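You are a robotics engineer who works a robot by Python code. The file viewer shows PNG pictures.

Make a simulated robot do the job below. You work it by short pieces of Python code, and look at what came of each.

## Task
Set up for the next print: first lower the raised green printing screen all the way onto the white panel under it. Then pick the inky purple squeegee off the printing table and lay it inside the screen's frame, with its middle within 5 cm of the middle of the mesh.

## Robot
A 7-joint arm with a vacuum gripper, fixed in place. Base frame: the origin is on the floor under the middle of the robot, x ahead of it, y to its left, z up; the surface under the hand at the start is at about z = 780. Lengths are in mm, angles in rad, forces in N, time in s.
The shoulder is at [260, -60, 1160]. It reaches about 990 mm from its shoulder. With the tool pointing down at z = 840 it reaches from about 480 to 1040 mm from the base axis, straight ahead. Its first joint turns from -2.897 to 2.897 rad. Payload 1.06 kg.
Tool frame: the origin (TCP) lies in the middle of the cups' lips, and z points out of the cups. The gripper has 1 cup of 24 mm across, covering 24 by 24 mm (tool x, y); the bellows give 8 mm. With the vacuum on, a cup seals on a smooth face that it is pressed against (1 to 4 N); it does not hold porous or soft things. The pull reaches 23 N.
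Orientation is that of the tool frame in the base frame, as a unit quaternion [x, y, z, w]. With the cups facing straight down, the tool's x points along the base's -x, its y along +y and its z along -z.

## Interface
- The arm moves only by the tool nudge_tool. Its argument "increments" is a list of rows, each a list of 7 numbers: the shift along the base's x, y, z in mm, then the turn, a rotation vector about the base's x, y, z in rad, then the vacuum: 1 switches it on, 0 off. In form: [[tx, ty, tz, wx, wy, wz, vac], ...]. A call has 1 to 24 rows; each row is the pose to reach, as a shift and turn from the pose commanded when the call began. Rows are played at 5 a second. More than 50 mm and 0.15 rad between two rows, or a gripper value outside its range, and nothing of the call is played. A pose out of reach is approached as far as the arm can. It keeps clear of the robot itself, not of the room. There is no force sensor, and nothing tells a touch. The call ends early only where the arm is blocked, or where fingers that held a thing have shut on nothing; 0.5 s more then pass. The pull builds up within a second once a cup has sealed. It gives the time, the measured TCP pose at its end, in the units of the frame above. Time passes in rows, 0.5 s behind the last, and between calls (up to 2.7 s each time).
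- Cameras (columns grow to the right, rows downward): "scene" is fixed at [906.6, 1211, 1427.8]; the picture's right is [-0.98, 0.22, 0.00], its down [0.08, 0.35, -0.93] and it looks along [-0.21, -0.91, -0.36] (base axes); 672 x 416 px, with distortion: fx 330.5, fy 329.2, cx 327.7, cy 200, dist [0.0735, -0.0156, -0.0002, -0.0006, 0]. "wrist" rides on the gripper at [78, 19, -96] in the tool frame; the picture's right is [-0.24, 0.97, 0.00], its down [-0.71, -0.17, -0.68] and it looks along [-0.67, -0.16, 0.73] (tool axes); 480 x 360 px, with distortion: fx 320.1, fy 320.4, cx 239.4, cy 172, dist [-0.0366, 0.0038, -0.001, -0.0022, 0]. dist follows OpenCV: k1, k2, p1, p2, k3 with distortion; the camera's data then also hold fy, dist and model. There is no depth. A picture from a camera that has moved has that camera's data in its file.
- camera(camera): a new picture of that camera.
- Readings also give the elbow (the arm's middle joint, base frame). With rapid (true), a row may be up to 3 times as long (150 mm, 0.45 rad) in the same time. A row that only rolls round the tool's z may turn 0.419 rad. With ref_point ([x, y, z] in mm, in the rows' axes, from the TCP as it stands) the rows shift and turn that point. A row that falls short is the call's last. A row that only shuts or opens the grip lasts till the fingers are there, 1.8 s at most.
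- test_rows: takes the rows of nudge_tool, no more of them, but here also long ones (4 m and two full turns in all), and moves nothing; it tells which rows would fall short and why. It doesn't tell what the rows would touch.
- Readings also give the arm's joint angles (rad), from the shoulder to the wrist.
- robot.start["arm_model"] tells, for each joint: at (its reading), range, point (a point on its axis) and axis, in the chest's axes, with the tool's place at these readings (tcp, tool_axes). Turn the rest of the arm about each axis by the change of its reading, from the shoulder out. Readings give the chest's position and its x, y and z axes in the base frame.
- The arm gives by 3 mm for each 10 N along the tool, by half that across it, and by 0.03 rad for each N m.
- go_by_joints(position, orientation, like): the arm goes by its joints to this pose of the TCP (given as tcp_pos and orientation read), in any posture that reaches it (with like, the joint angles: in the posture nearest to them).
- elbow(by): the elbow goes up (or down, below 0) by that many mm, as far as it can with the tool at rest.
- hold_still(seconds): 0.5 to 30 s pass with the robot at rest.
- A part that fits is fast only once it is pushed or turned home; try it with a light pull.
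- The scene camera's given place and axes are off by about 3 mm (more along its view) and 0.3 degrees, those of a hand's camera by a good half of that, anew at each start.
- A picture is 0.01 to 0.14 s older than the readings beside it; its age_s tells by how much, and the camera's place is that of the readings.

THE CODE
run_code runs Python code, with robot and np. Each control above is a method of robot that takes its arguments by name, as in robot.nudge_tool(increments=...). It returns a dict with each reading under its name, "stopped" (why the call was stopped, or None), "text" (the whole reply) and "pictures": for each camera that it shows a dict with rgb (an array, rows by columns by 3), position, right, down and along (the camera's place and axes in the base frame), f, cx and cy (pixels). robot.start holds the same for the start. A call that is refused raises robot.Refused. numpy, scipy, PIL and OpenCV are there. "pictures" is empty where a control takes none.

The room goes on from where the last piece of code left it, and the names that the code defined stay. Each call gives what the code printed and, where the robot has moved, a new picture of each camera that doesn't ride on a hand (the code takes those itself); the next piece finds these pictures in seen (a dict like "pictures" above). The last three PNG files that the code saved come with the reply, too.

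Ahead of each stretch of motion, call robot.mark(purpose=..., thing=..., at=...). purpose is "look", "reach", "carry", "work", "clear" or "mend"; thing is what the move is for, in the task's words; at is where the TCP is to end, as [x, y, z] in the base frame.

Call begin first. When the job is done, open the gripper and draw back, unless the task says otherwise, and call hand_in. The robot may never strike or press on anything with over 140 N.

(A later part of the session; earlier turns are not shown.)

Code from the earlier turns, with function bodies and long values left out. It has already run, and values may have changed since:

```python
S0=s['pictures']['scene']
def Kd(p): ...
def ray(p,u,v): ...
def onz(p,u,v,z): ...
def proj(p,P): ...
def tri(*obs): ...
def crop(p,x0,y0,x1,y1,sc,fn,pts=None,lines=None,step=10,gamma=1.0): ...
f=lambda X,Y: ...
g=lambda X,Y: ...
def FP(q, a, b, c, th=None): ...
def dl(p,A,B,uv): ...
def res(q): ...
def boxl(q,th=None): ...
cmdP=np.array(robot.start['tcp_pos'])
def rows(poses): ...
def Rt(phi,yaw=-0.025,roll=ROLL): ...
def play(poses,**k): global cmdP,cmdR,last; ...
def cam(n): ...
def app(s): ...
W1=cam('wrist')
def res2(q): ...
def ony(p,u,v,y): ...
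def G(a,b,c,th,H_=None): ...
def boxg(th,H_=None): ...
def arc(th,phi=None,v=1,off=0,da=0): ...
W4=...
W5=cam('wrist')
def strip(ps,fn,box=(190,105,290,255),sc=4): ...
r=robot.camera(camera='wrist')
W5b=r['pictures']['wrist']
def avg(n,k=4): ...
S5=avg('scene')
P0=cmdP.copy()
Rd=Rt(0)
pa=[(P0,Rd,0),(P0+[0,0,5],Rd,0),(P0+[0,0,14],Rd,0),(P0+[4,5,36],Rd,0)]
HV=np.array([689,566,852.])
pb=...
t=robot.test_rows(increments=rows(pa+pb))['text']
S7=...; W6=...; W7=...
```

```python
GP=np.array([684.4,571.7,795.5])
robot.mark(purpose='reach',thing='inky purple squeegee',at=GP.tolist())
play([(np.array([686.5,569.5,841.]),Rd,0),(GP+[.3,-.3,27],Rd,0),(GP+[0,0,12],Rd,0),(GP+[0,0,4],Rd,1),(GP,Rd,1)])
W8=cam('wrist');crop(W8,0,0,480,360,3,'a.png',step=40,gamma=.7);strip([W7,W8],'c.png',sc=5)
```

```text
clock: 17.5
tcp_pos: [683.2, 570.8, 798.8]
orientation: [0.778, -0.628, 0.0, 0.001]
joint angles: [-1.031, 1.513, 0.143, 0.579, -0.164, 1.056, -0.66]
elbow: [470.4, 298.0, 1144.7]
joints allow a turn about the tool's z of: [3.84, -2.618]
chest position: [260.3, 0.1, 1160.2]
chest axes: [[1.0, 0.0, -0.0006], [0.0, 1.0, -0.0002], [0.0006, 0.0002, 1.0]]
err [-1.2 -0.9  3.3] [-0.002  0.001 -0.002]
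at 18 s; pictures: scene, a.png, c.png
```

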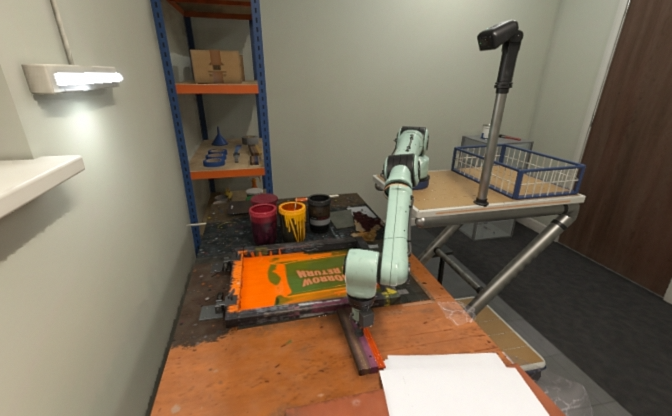

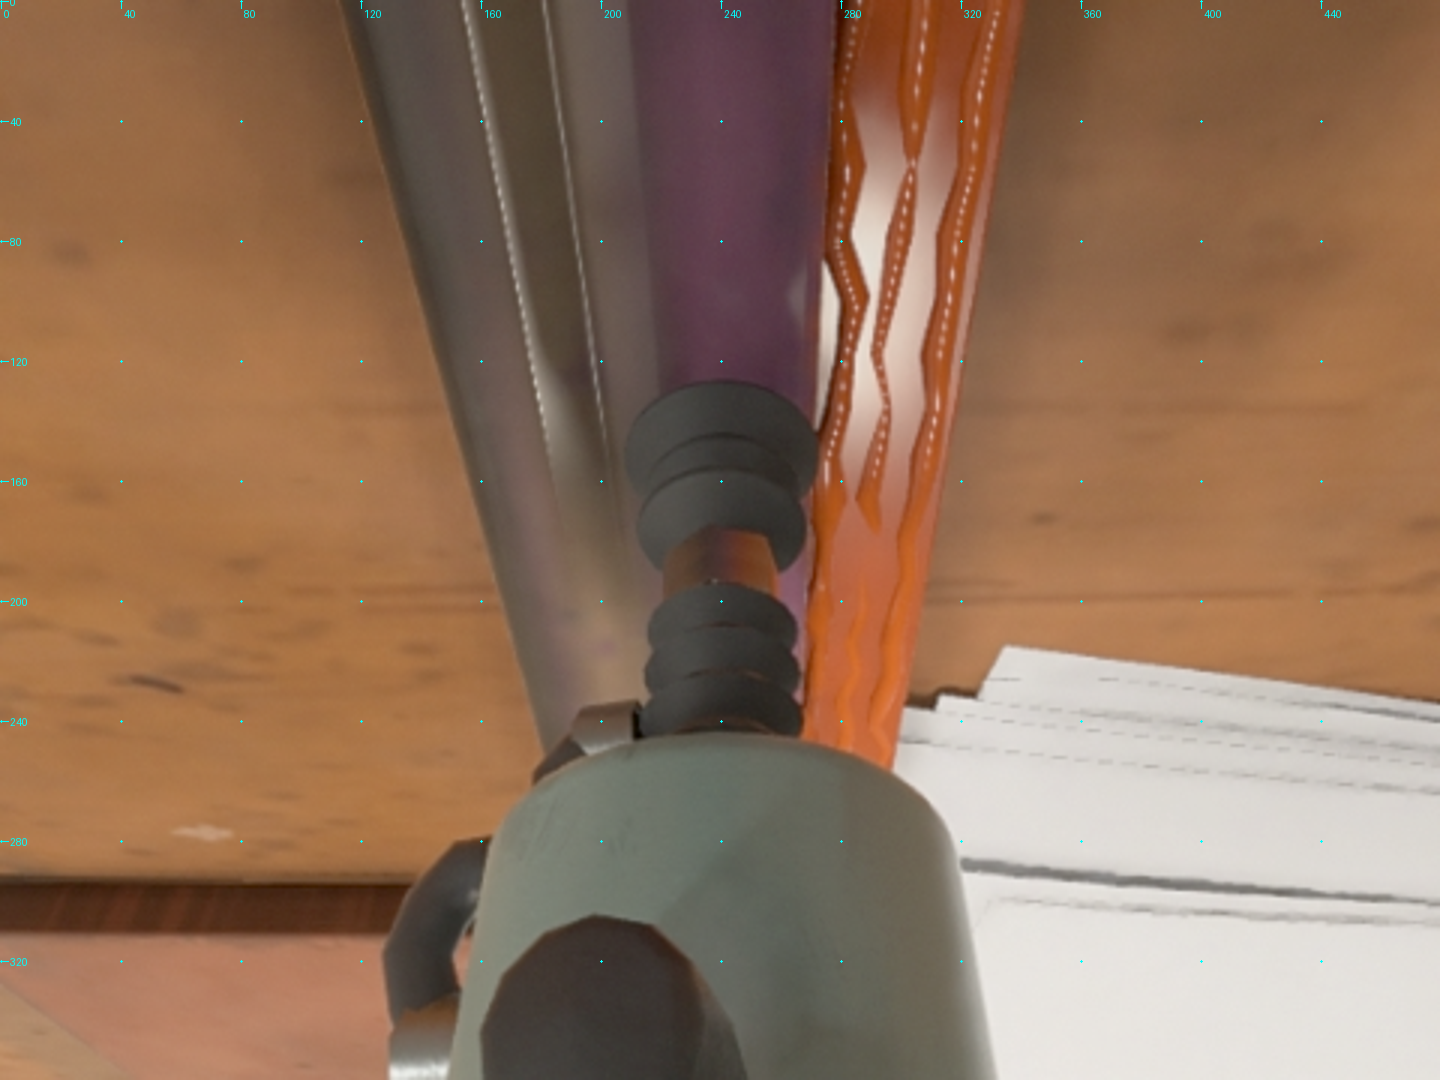

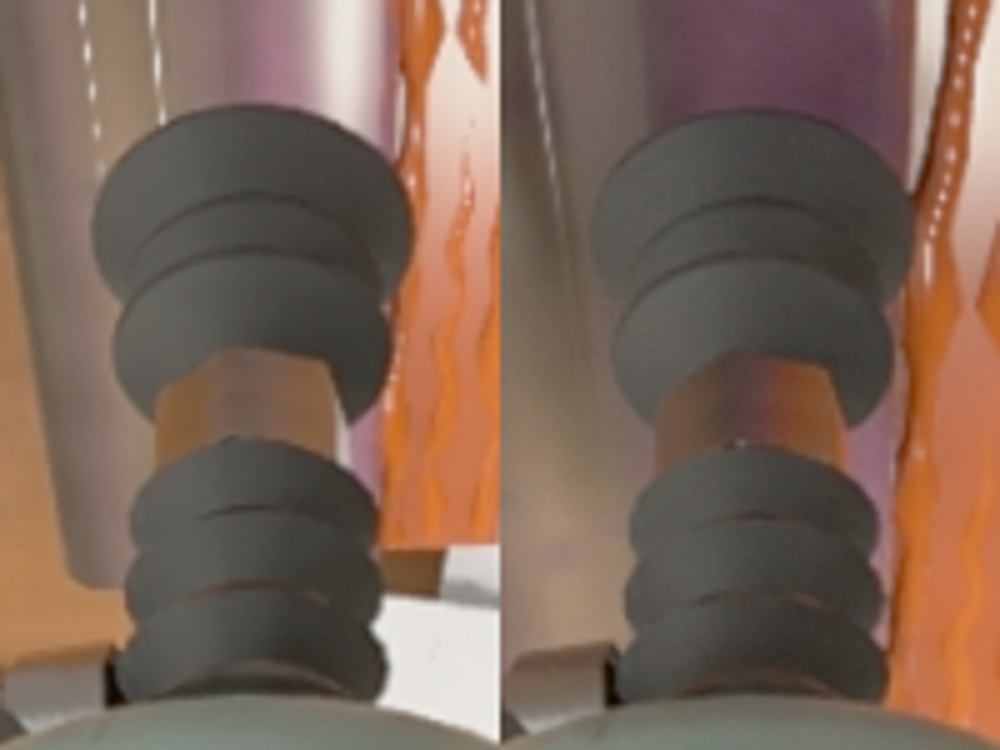

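```python
cs=np.array([onz(S5,*uv,812) for uv in [(224.5,319),(399.5,295.5),(361,236),(234,247.5)]]);print(cs,cs.mean(0))
PL=np.array([765.,267,801.5])
robot.mark(purpose='carry',thing='inky purple squeegee',at=PL.tolist())
play([(GP+[0,dy,dz],Rd,1) for dy,dz in [(0,4),(.3,11),(.6,23),(1,38),(1,50)]])
W9=cam('wrist');crop(W9,0,0,480,360,3,'a.png',step=40,gamma=.7)
def purple(p):
    a=p['rgb'][5:60,200:290].astype(float);m=(a[...,2]>a[...,1]*1.12)&(a[...,0]>a[...,1]*1.3);return m.sum()/55
def ledge(p):
    a=p['rgb'][20:30,90:220].astype(float).mean(0);return 90+np.argmax(a[:,0]/a[:,2]<1.5)
print(purple(W7),purple(W8),purple(W9),ledge(W7),ledge(W8),ledge(W9))
if abs(ledge(W9)-ledge(W8))<10:
    way=[(686,564,860),(692,544,870),(700,513,875),(710,476,877),(720,437,877),(730,398,875),(740,360,871),(750,324,863),(758,295,851),(763,276,836),(765,268,821),(765,267,811),(765,267,805)]
    play([(np.array(p,float),Rd,1) for p in way]+[(PL,Rd,1)])
    W10=cam('wrist');crop(W10,0,0,480,360,3,'b.png',step=40,gamma=.7)
    S10=avg('scene');crop(S10,190,190,440,390,6,'c.png',gamma=.7,step=20)
```

```text
[[1014.783  451.322  812.   ]
 [ 520.465  464.096  812.   ]
 [ 511.631   77.293  812.   ]
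 [1005.593   59.659  812.   ]] [763.118 263.093 812.   ]
clock: 19.5
tcp_pos: [684.3, 572.4, 846.6]
orientation: [0.778, -0.628, 0.0, 0.002]
joint angles: [-1.03, 1.41, 0.131, 0.67, -0.148, 1.07, -0.66]
elbow: [466.1, 299.1, 1188.2]
joints allow a turn about the tool's z of: [3.84, -2.618]
chest position: [260.5, 0.4, 1160.1]
chest axes: [[1.0, 0.0, -0.0008], [0.0, 1.0, -0.0005], [0.0008, 0.0005, 1.0]]
err [-0.1 -0.3  1.1] [-0.003  0.003 -0.002]
21.0 57.41818181818182 57.27272727272727 176 127 127
clock: 22.7
tcp_pos: [762.9, 267.1, 804.2]
orientation: [0.778, -0.628, 0.0, 0.001]
joint angles: [-0.684, 1.11, 0.009, 1.543, -0.019, 0.489, -1.077]
elbow: [558.4, 186.5, 1309.3]
joints allow a turn about the tool's z of: [4.712, -2.793]
chest position: [260.5, 0.1, 1160.1]
chest axes: [[1.0, -0.0001, -0.0008], [0.0001, 1.0, -0.0003], [0.0008, 0.0003, 1.0]]
err [-2.1  0.1  2.7] [-0.002  0.001 -0.002]
at 23 s; pictures: scene, a.png, b.png, c.png
```

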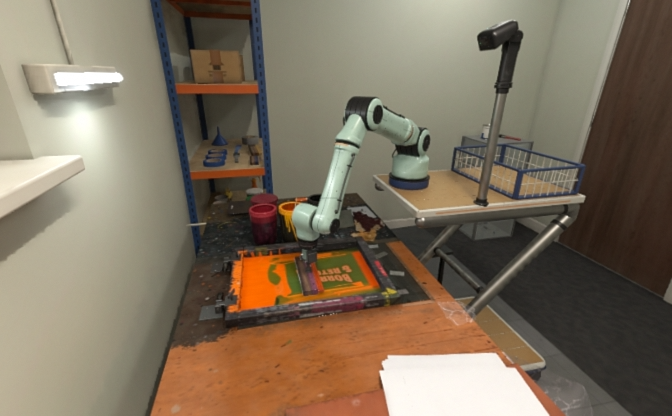

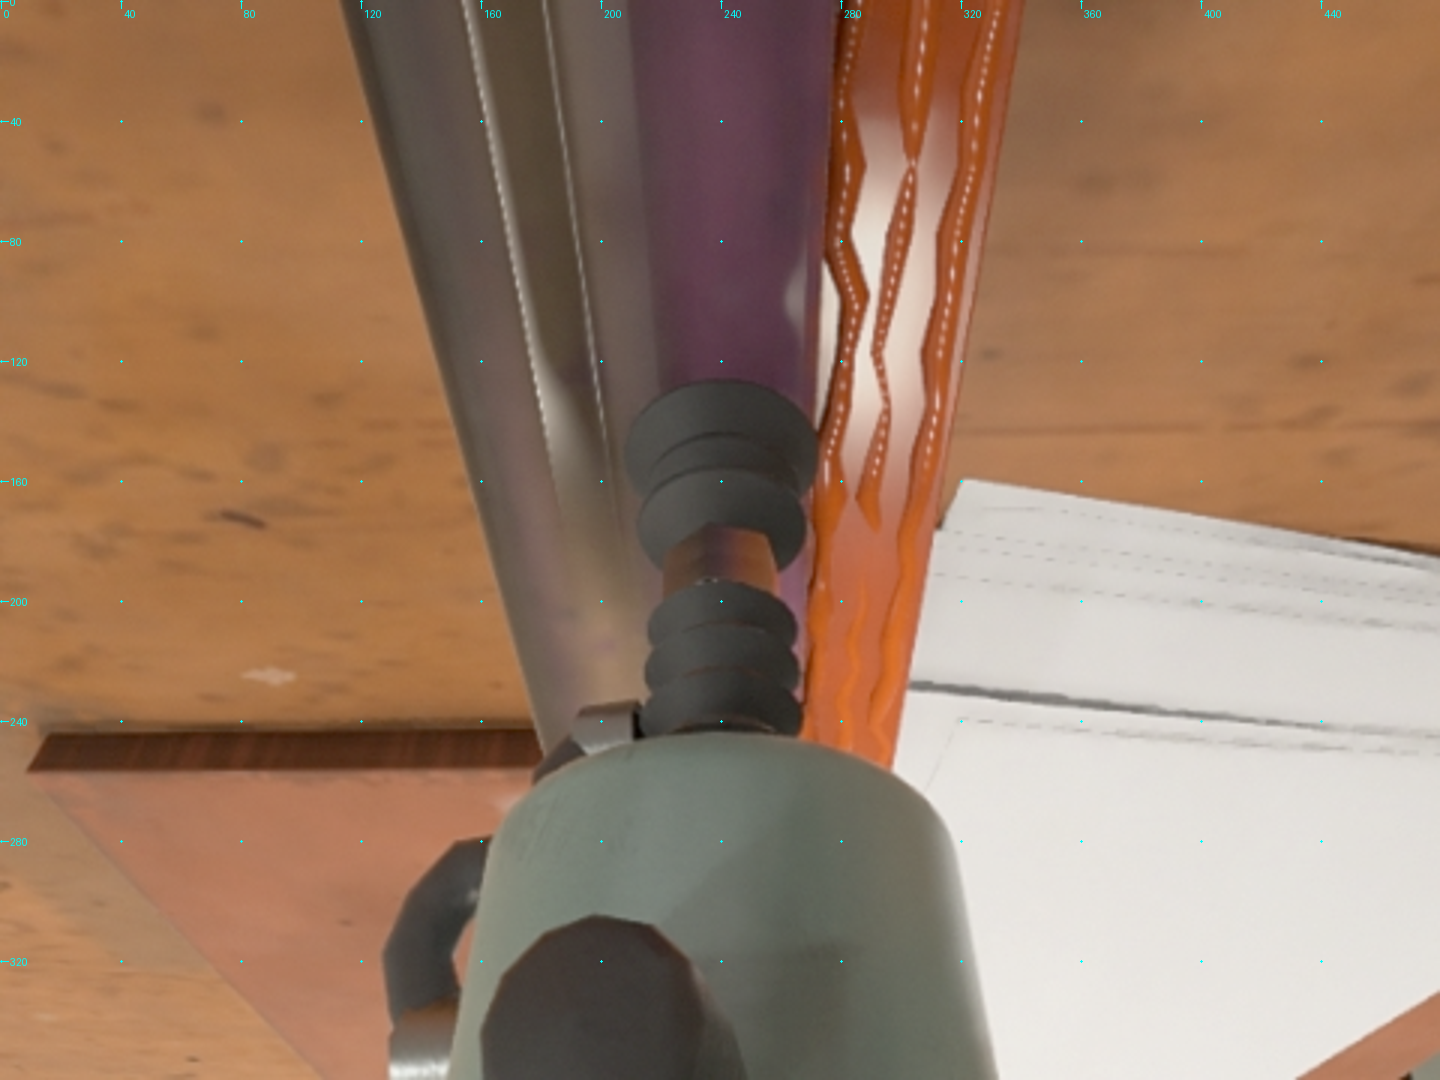

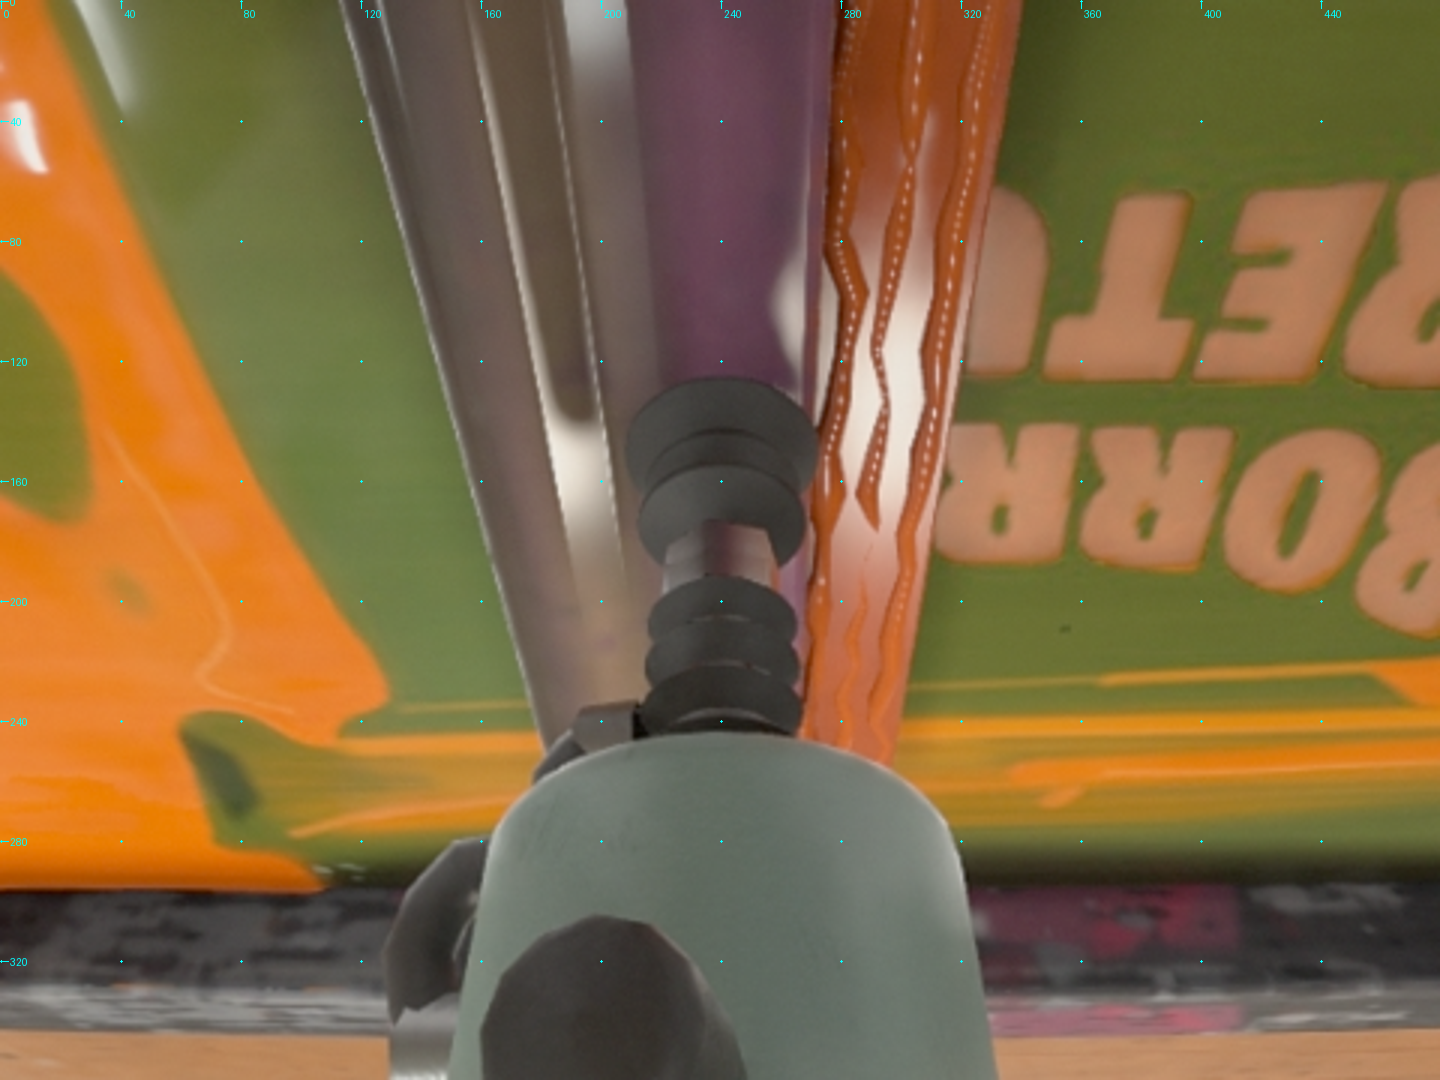

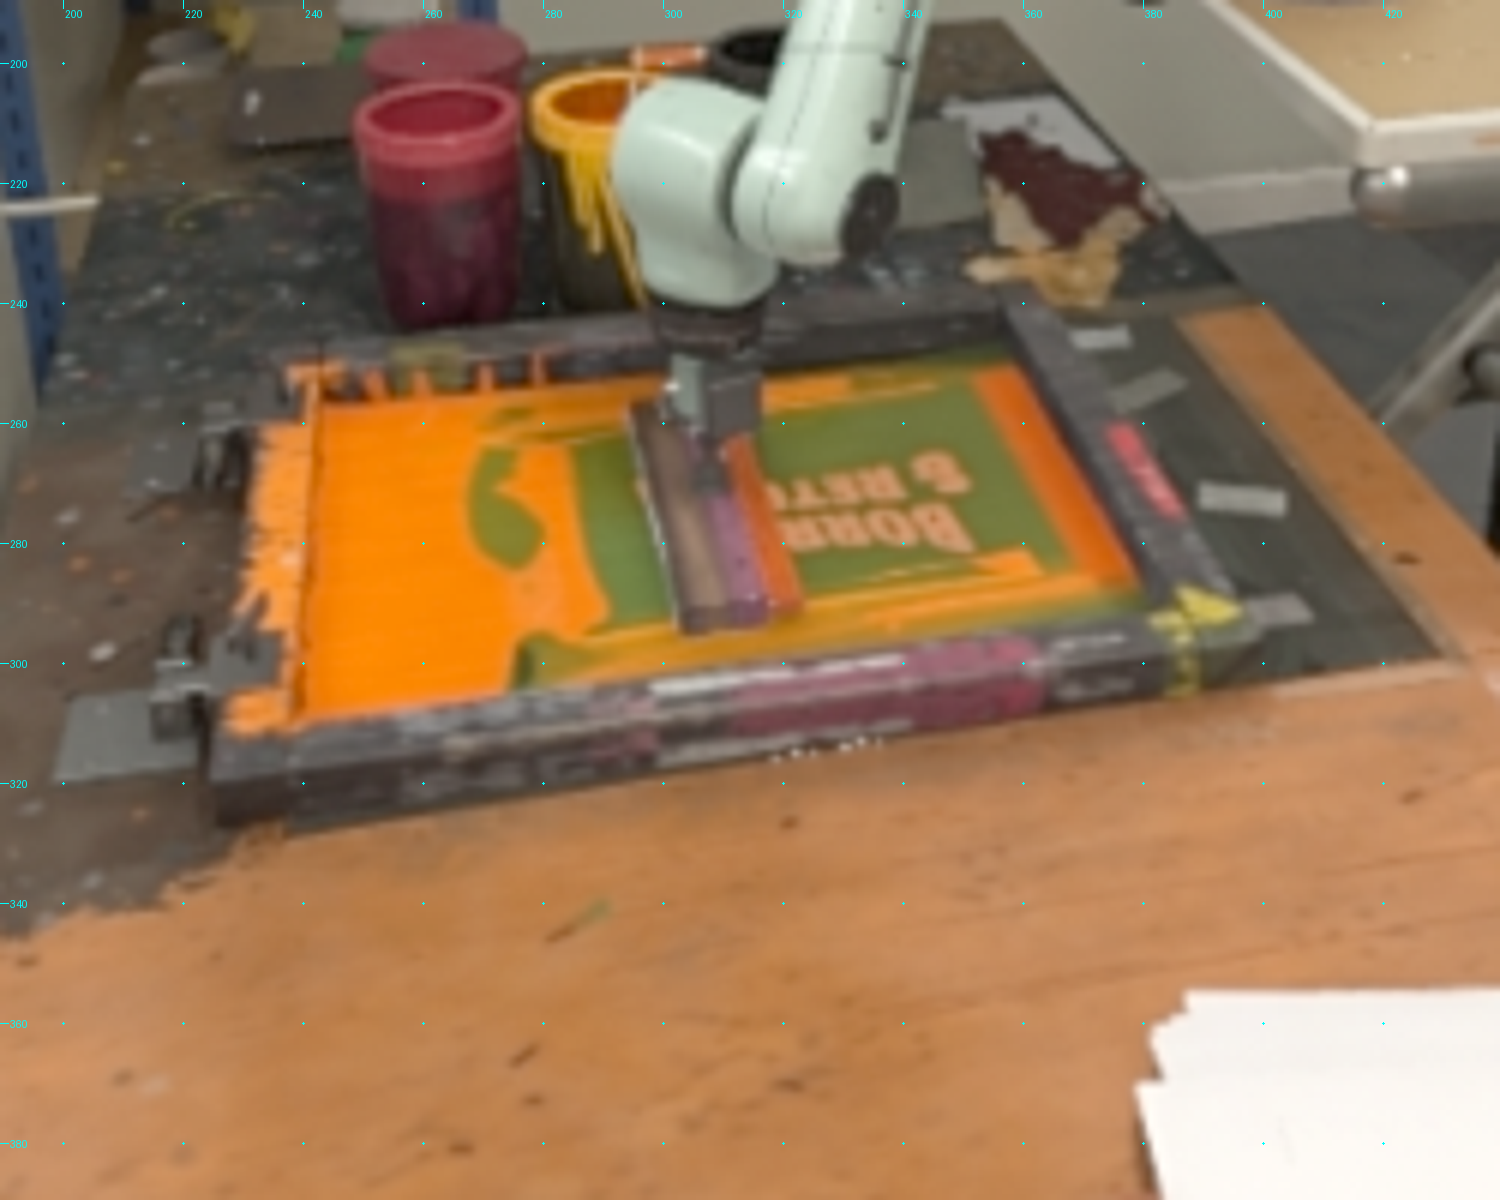

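```python
robot.mark(purpose='clear',thing='inky purple squeegee',at=(PL+[-25,0,165]).tolist())
play([(PL+d,Rd,0) for d in np.array([(0,0,0),(0,0,4),(0,0,13),(0,0,35),(-4,0,70),(-12,0,110),(-20,0,145),(-25,0,165)],float)])
W11=cam('wrist');crop(W11,0,0,480,360,3,'b.png',step=40,gamma=.7)
S11=avg('scene');crop(S11,190,190,440,390,6,'c.png',gamma=.7,step=20,pts=[[763,264,804]])
print('frame change',np.abs(S11['rgb'][280:305,365:402].astype(float)-S5['rgb'][280:305,365:402]).mean())
sq=np.array([onz(S11,*uv,z) for uv,z in [((294,257),800),((302.5,291.5),800),((323,290),797),((311,255),797)]]);print(sq,sq.mean(0))
```

```text
clock: 25.2
tcp_pos: [739.0, 266.5, 967.3]
orientation: [0.778, -0.628, 0.0, 0.001]
joint angles: [-0.721, 0.77, -0.007, 1.702, 0.007, 0.67, -1.07]
elbow: [495.2, 149.9, 1432.0]
joints allow a turn about the tool's z of: [4.887, -2.793]
chest position: [260.8, 0.9, 1159.8]
chest axes: [[1.0, 0.0, -0.0011], [0.0, 1.0, -0.0005], [0.0011, 0.0005, 1.0]]
err [-1.  -0.5  0.8] [-0.002  0.001 -0.002]
frame change 2.438918918918919
[[793.678 159.466 800.   ]
 [794.095 367.061 800.   ]
 [730.612 369.865 797.   ]
 [730.143 154.428 797.   ]] [762.132 262.705 798.5  ]
at 25 s; pictures: scene, b.png, c.png
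```

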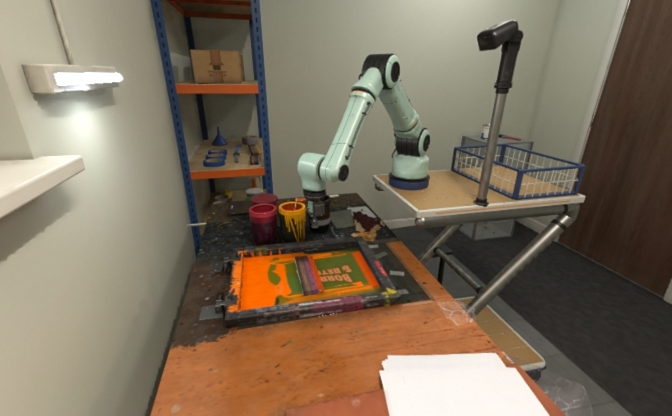

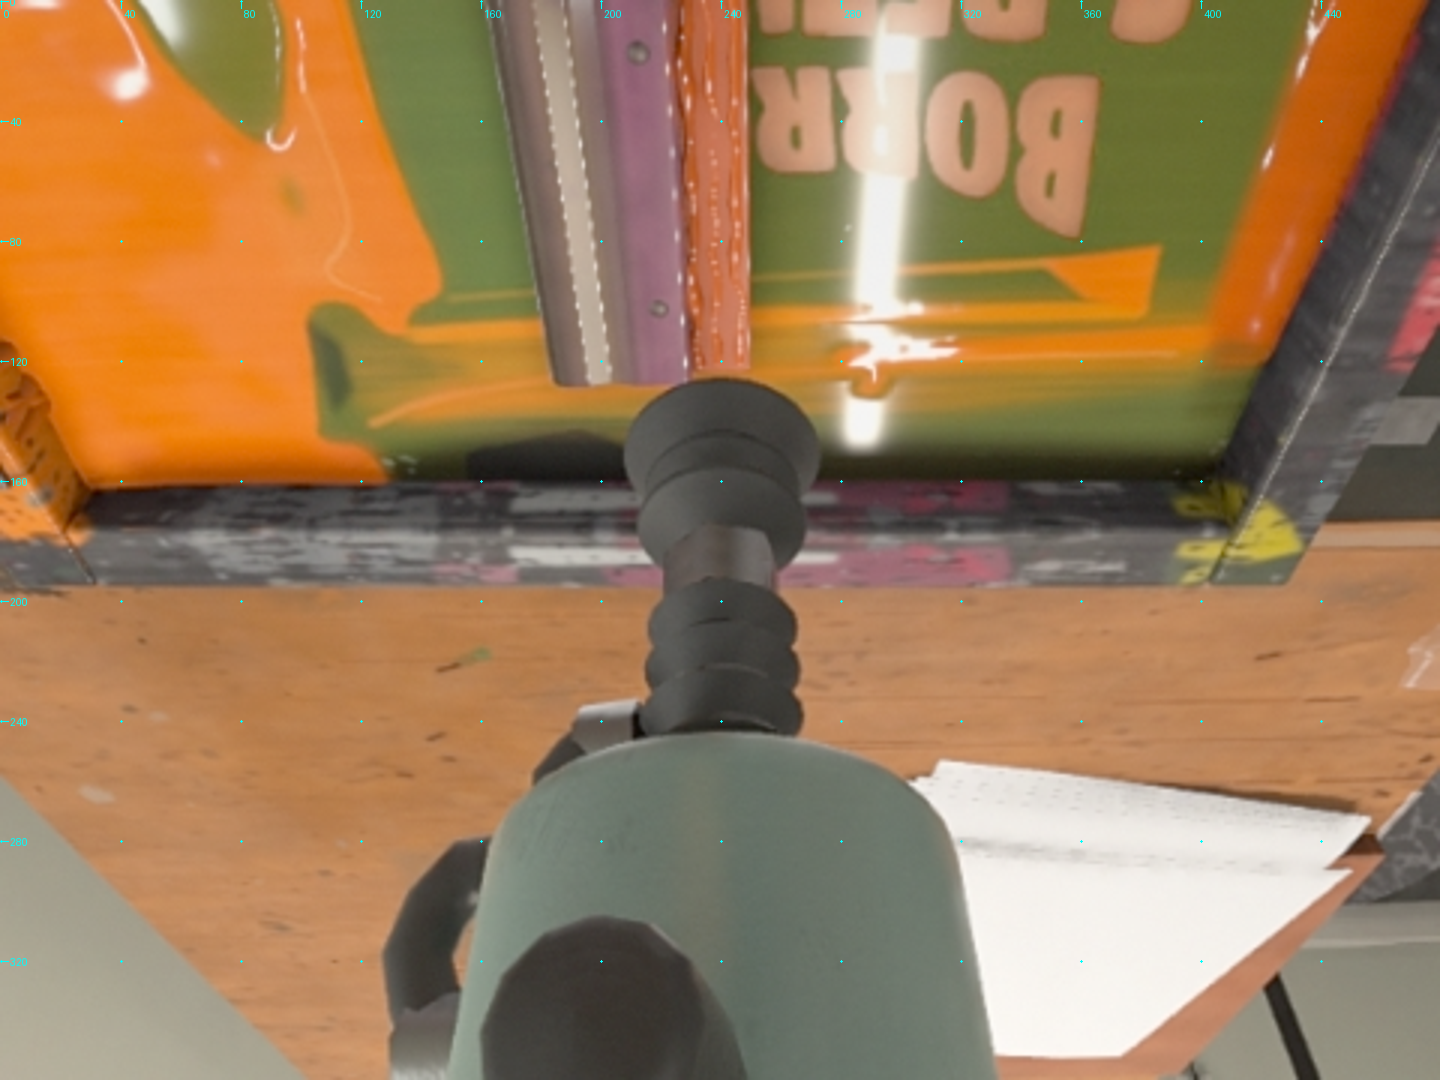

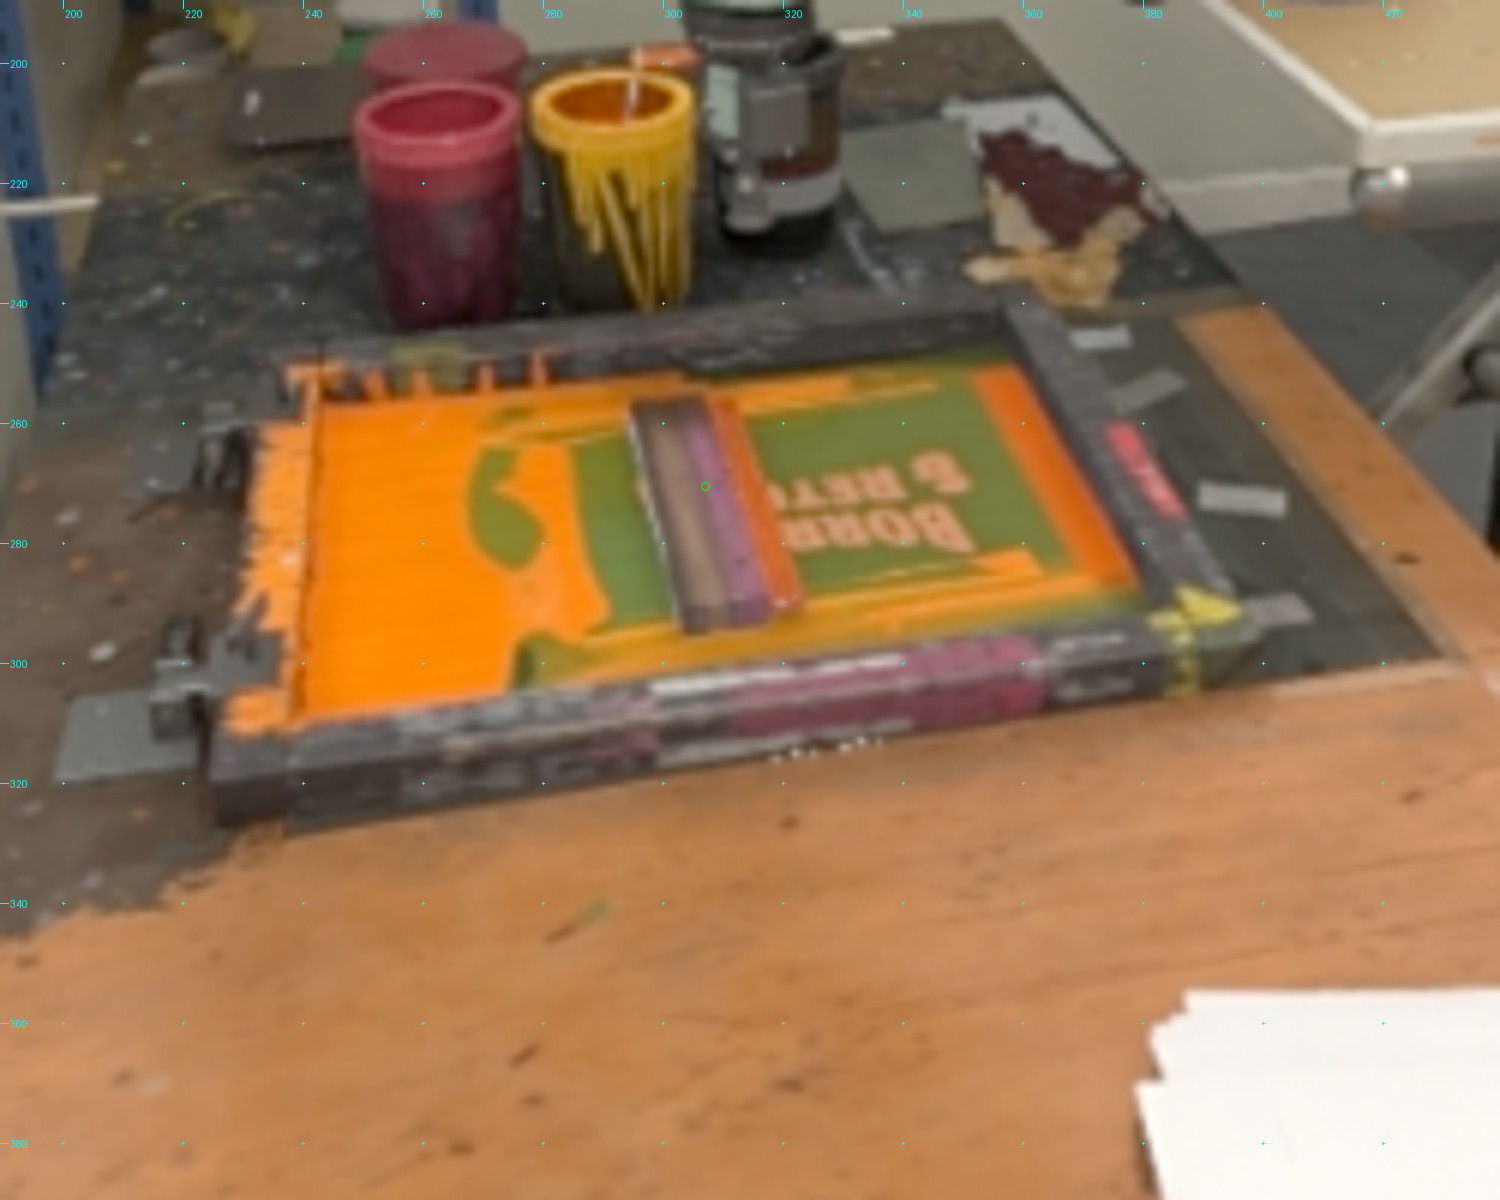

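```python
print('front top',tri((W11,*g(1286,585)),(S11,399.5,295.5)))
print('rear top',tri((W11,*g(96,586)),(S11,236,318)))
a=onz(W11,*g(90,490),785);b=onz(W11,*g(1208,481),785);print(a,b,(a+b)/2)
print('mid screw',onz(W11,*g(638,51),805))
```

```text
front top (array([520.987, 463.649, 810.976]), [np.float64(1.0), np.float64(1.0)])
rear top (array([986.425, 451.678, 810.144]), [np.float64(0.8), np.float64(0.8)])
[988.552 423.973 785.   ] [554.018 431.013 785.   ] [771.285 427.493 785.   ]
mid screw [759.324 263.696 805.   ]
at 25 s; pictures: none, as the robot has not moved
```

Request:
hand_in()

```text
Handed in.
```

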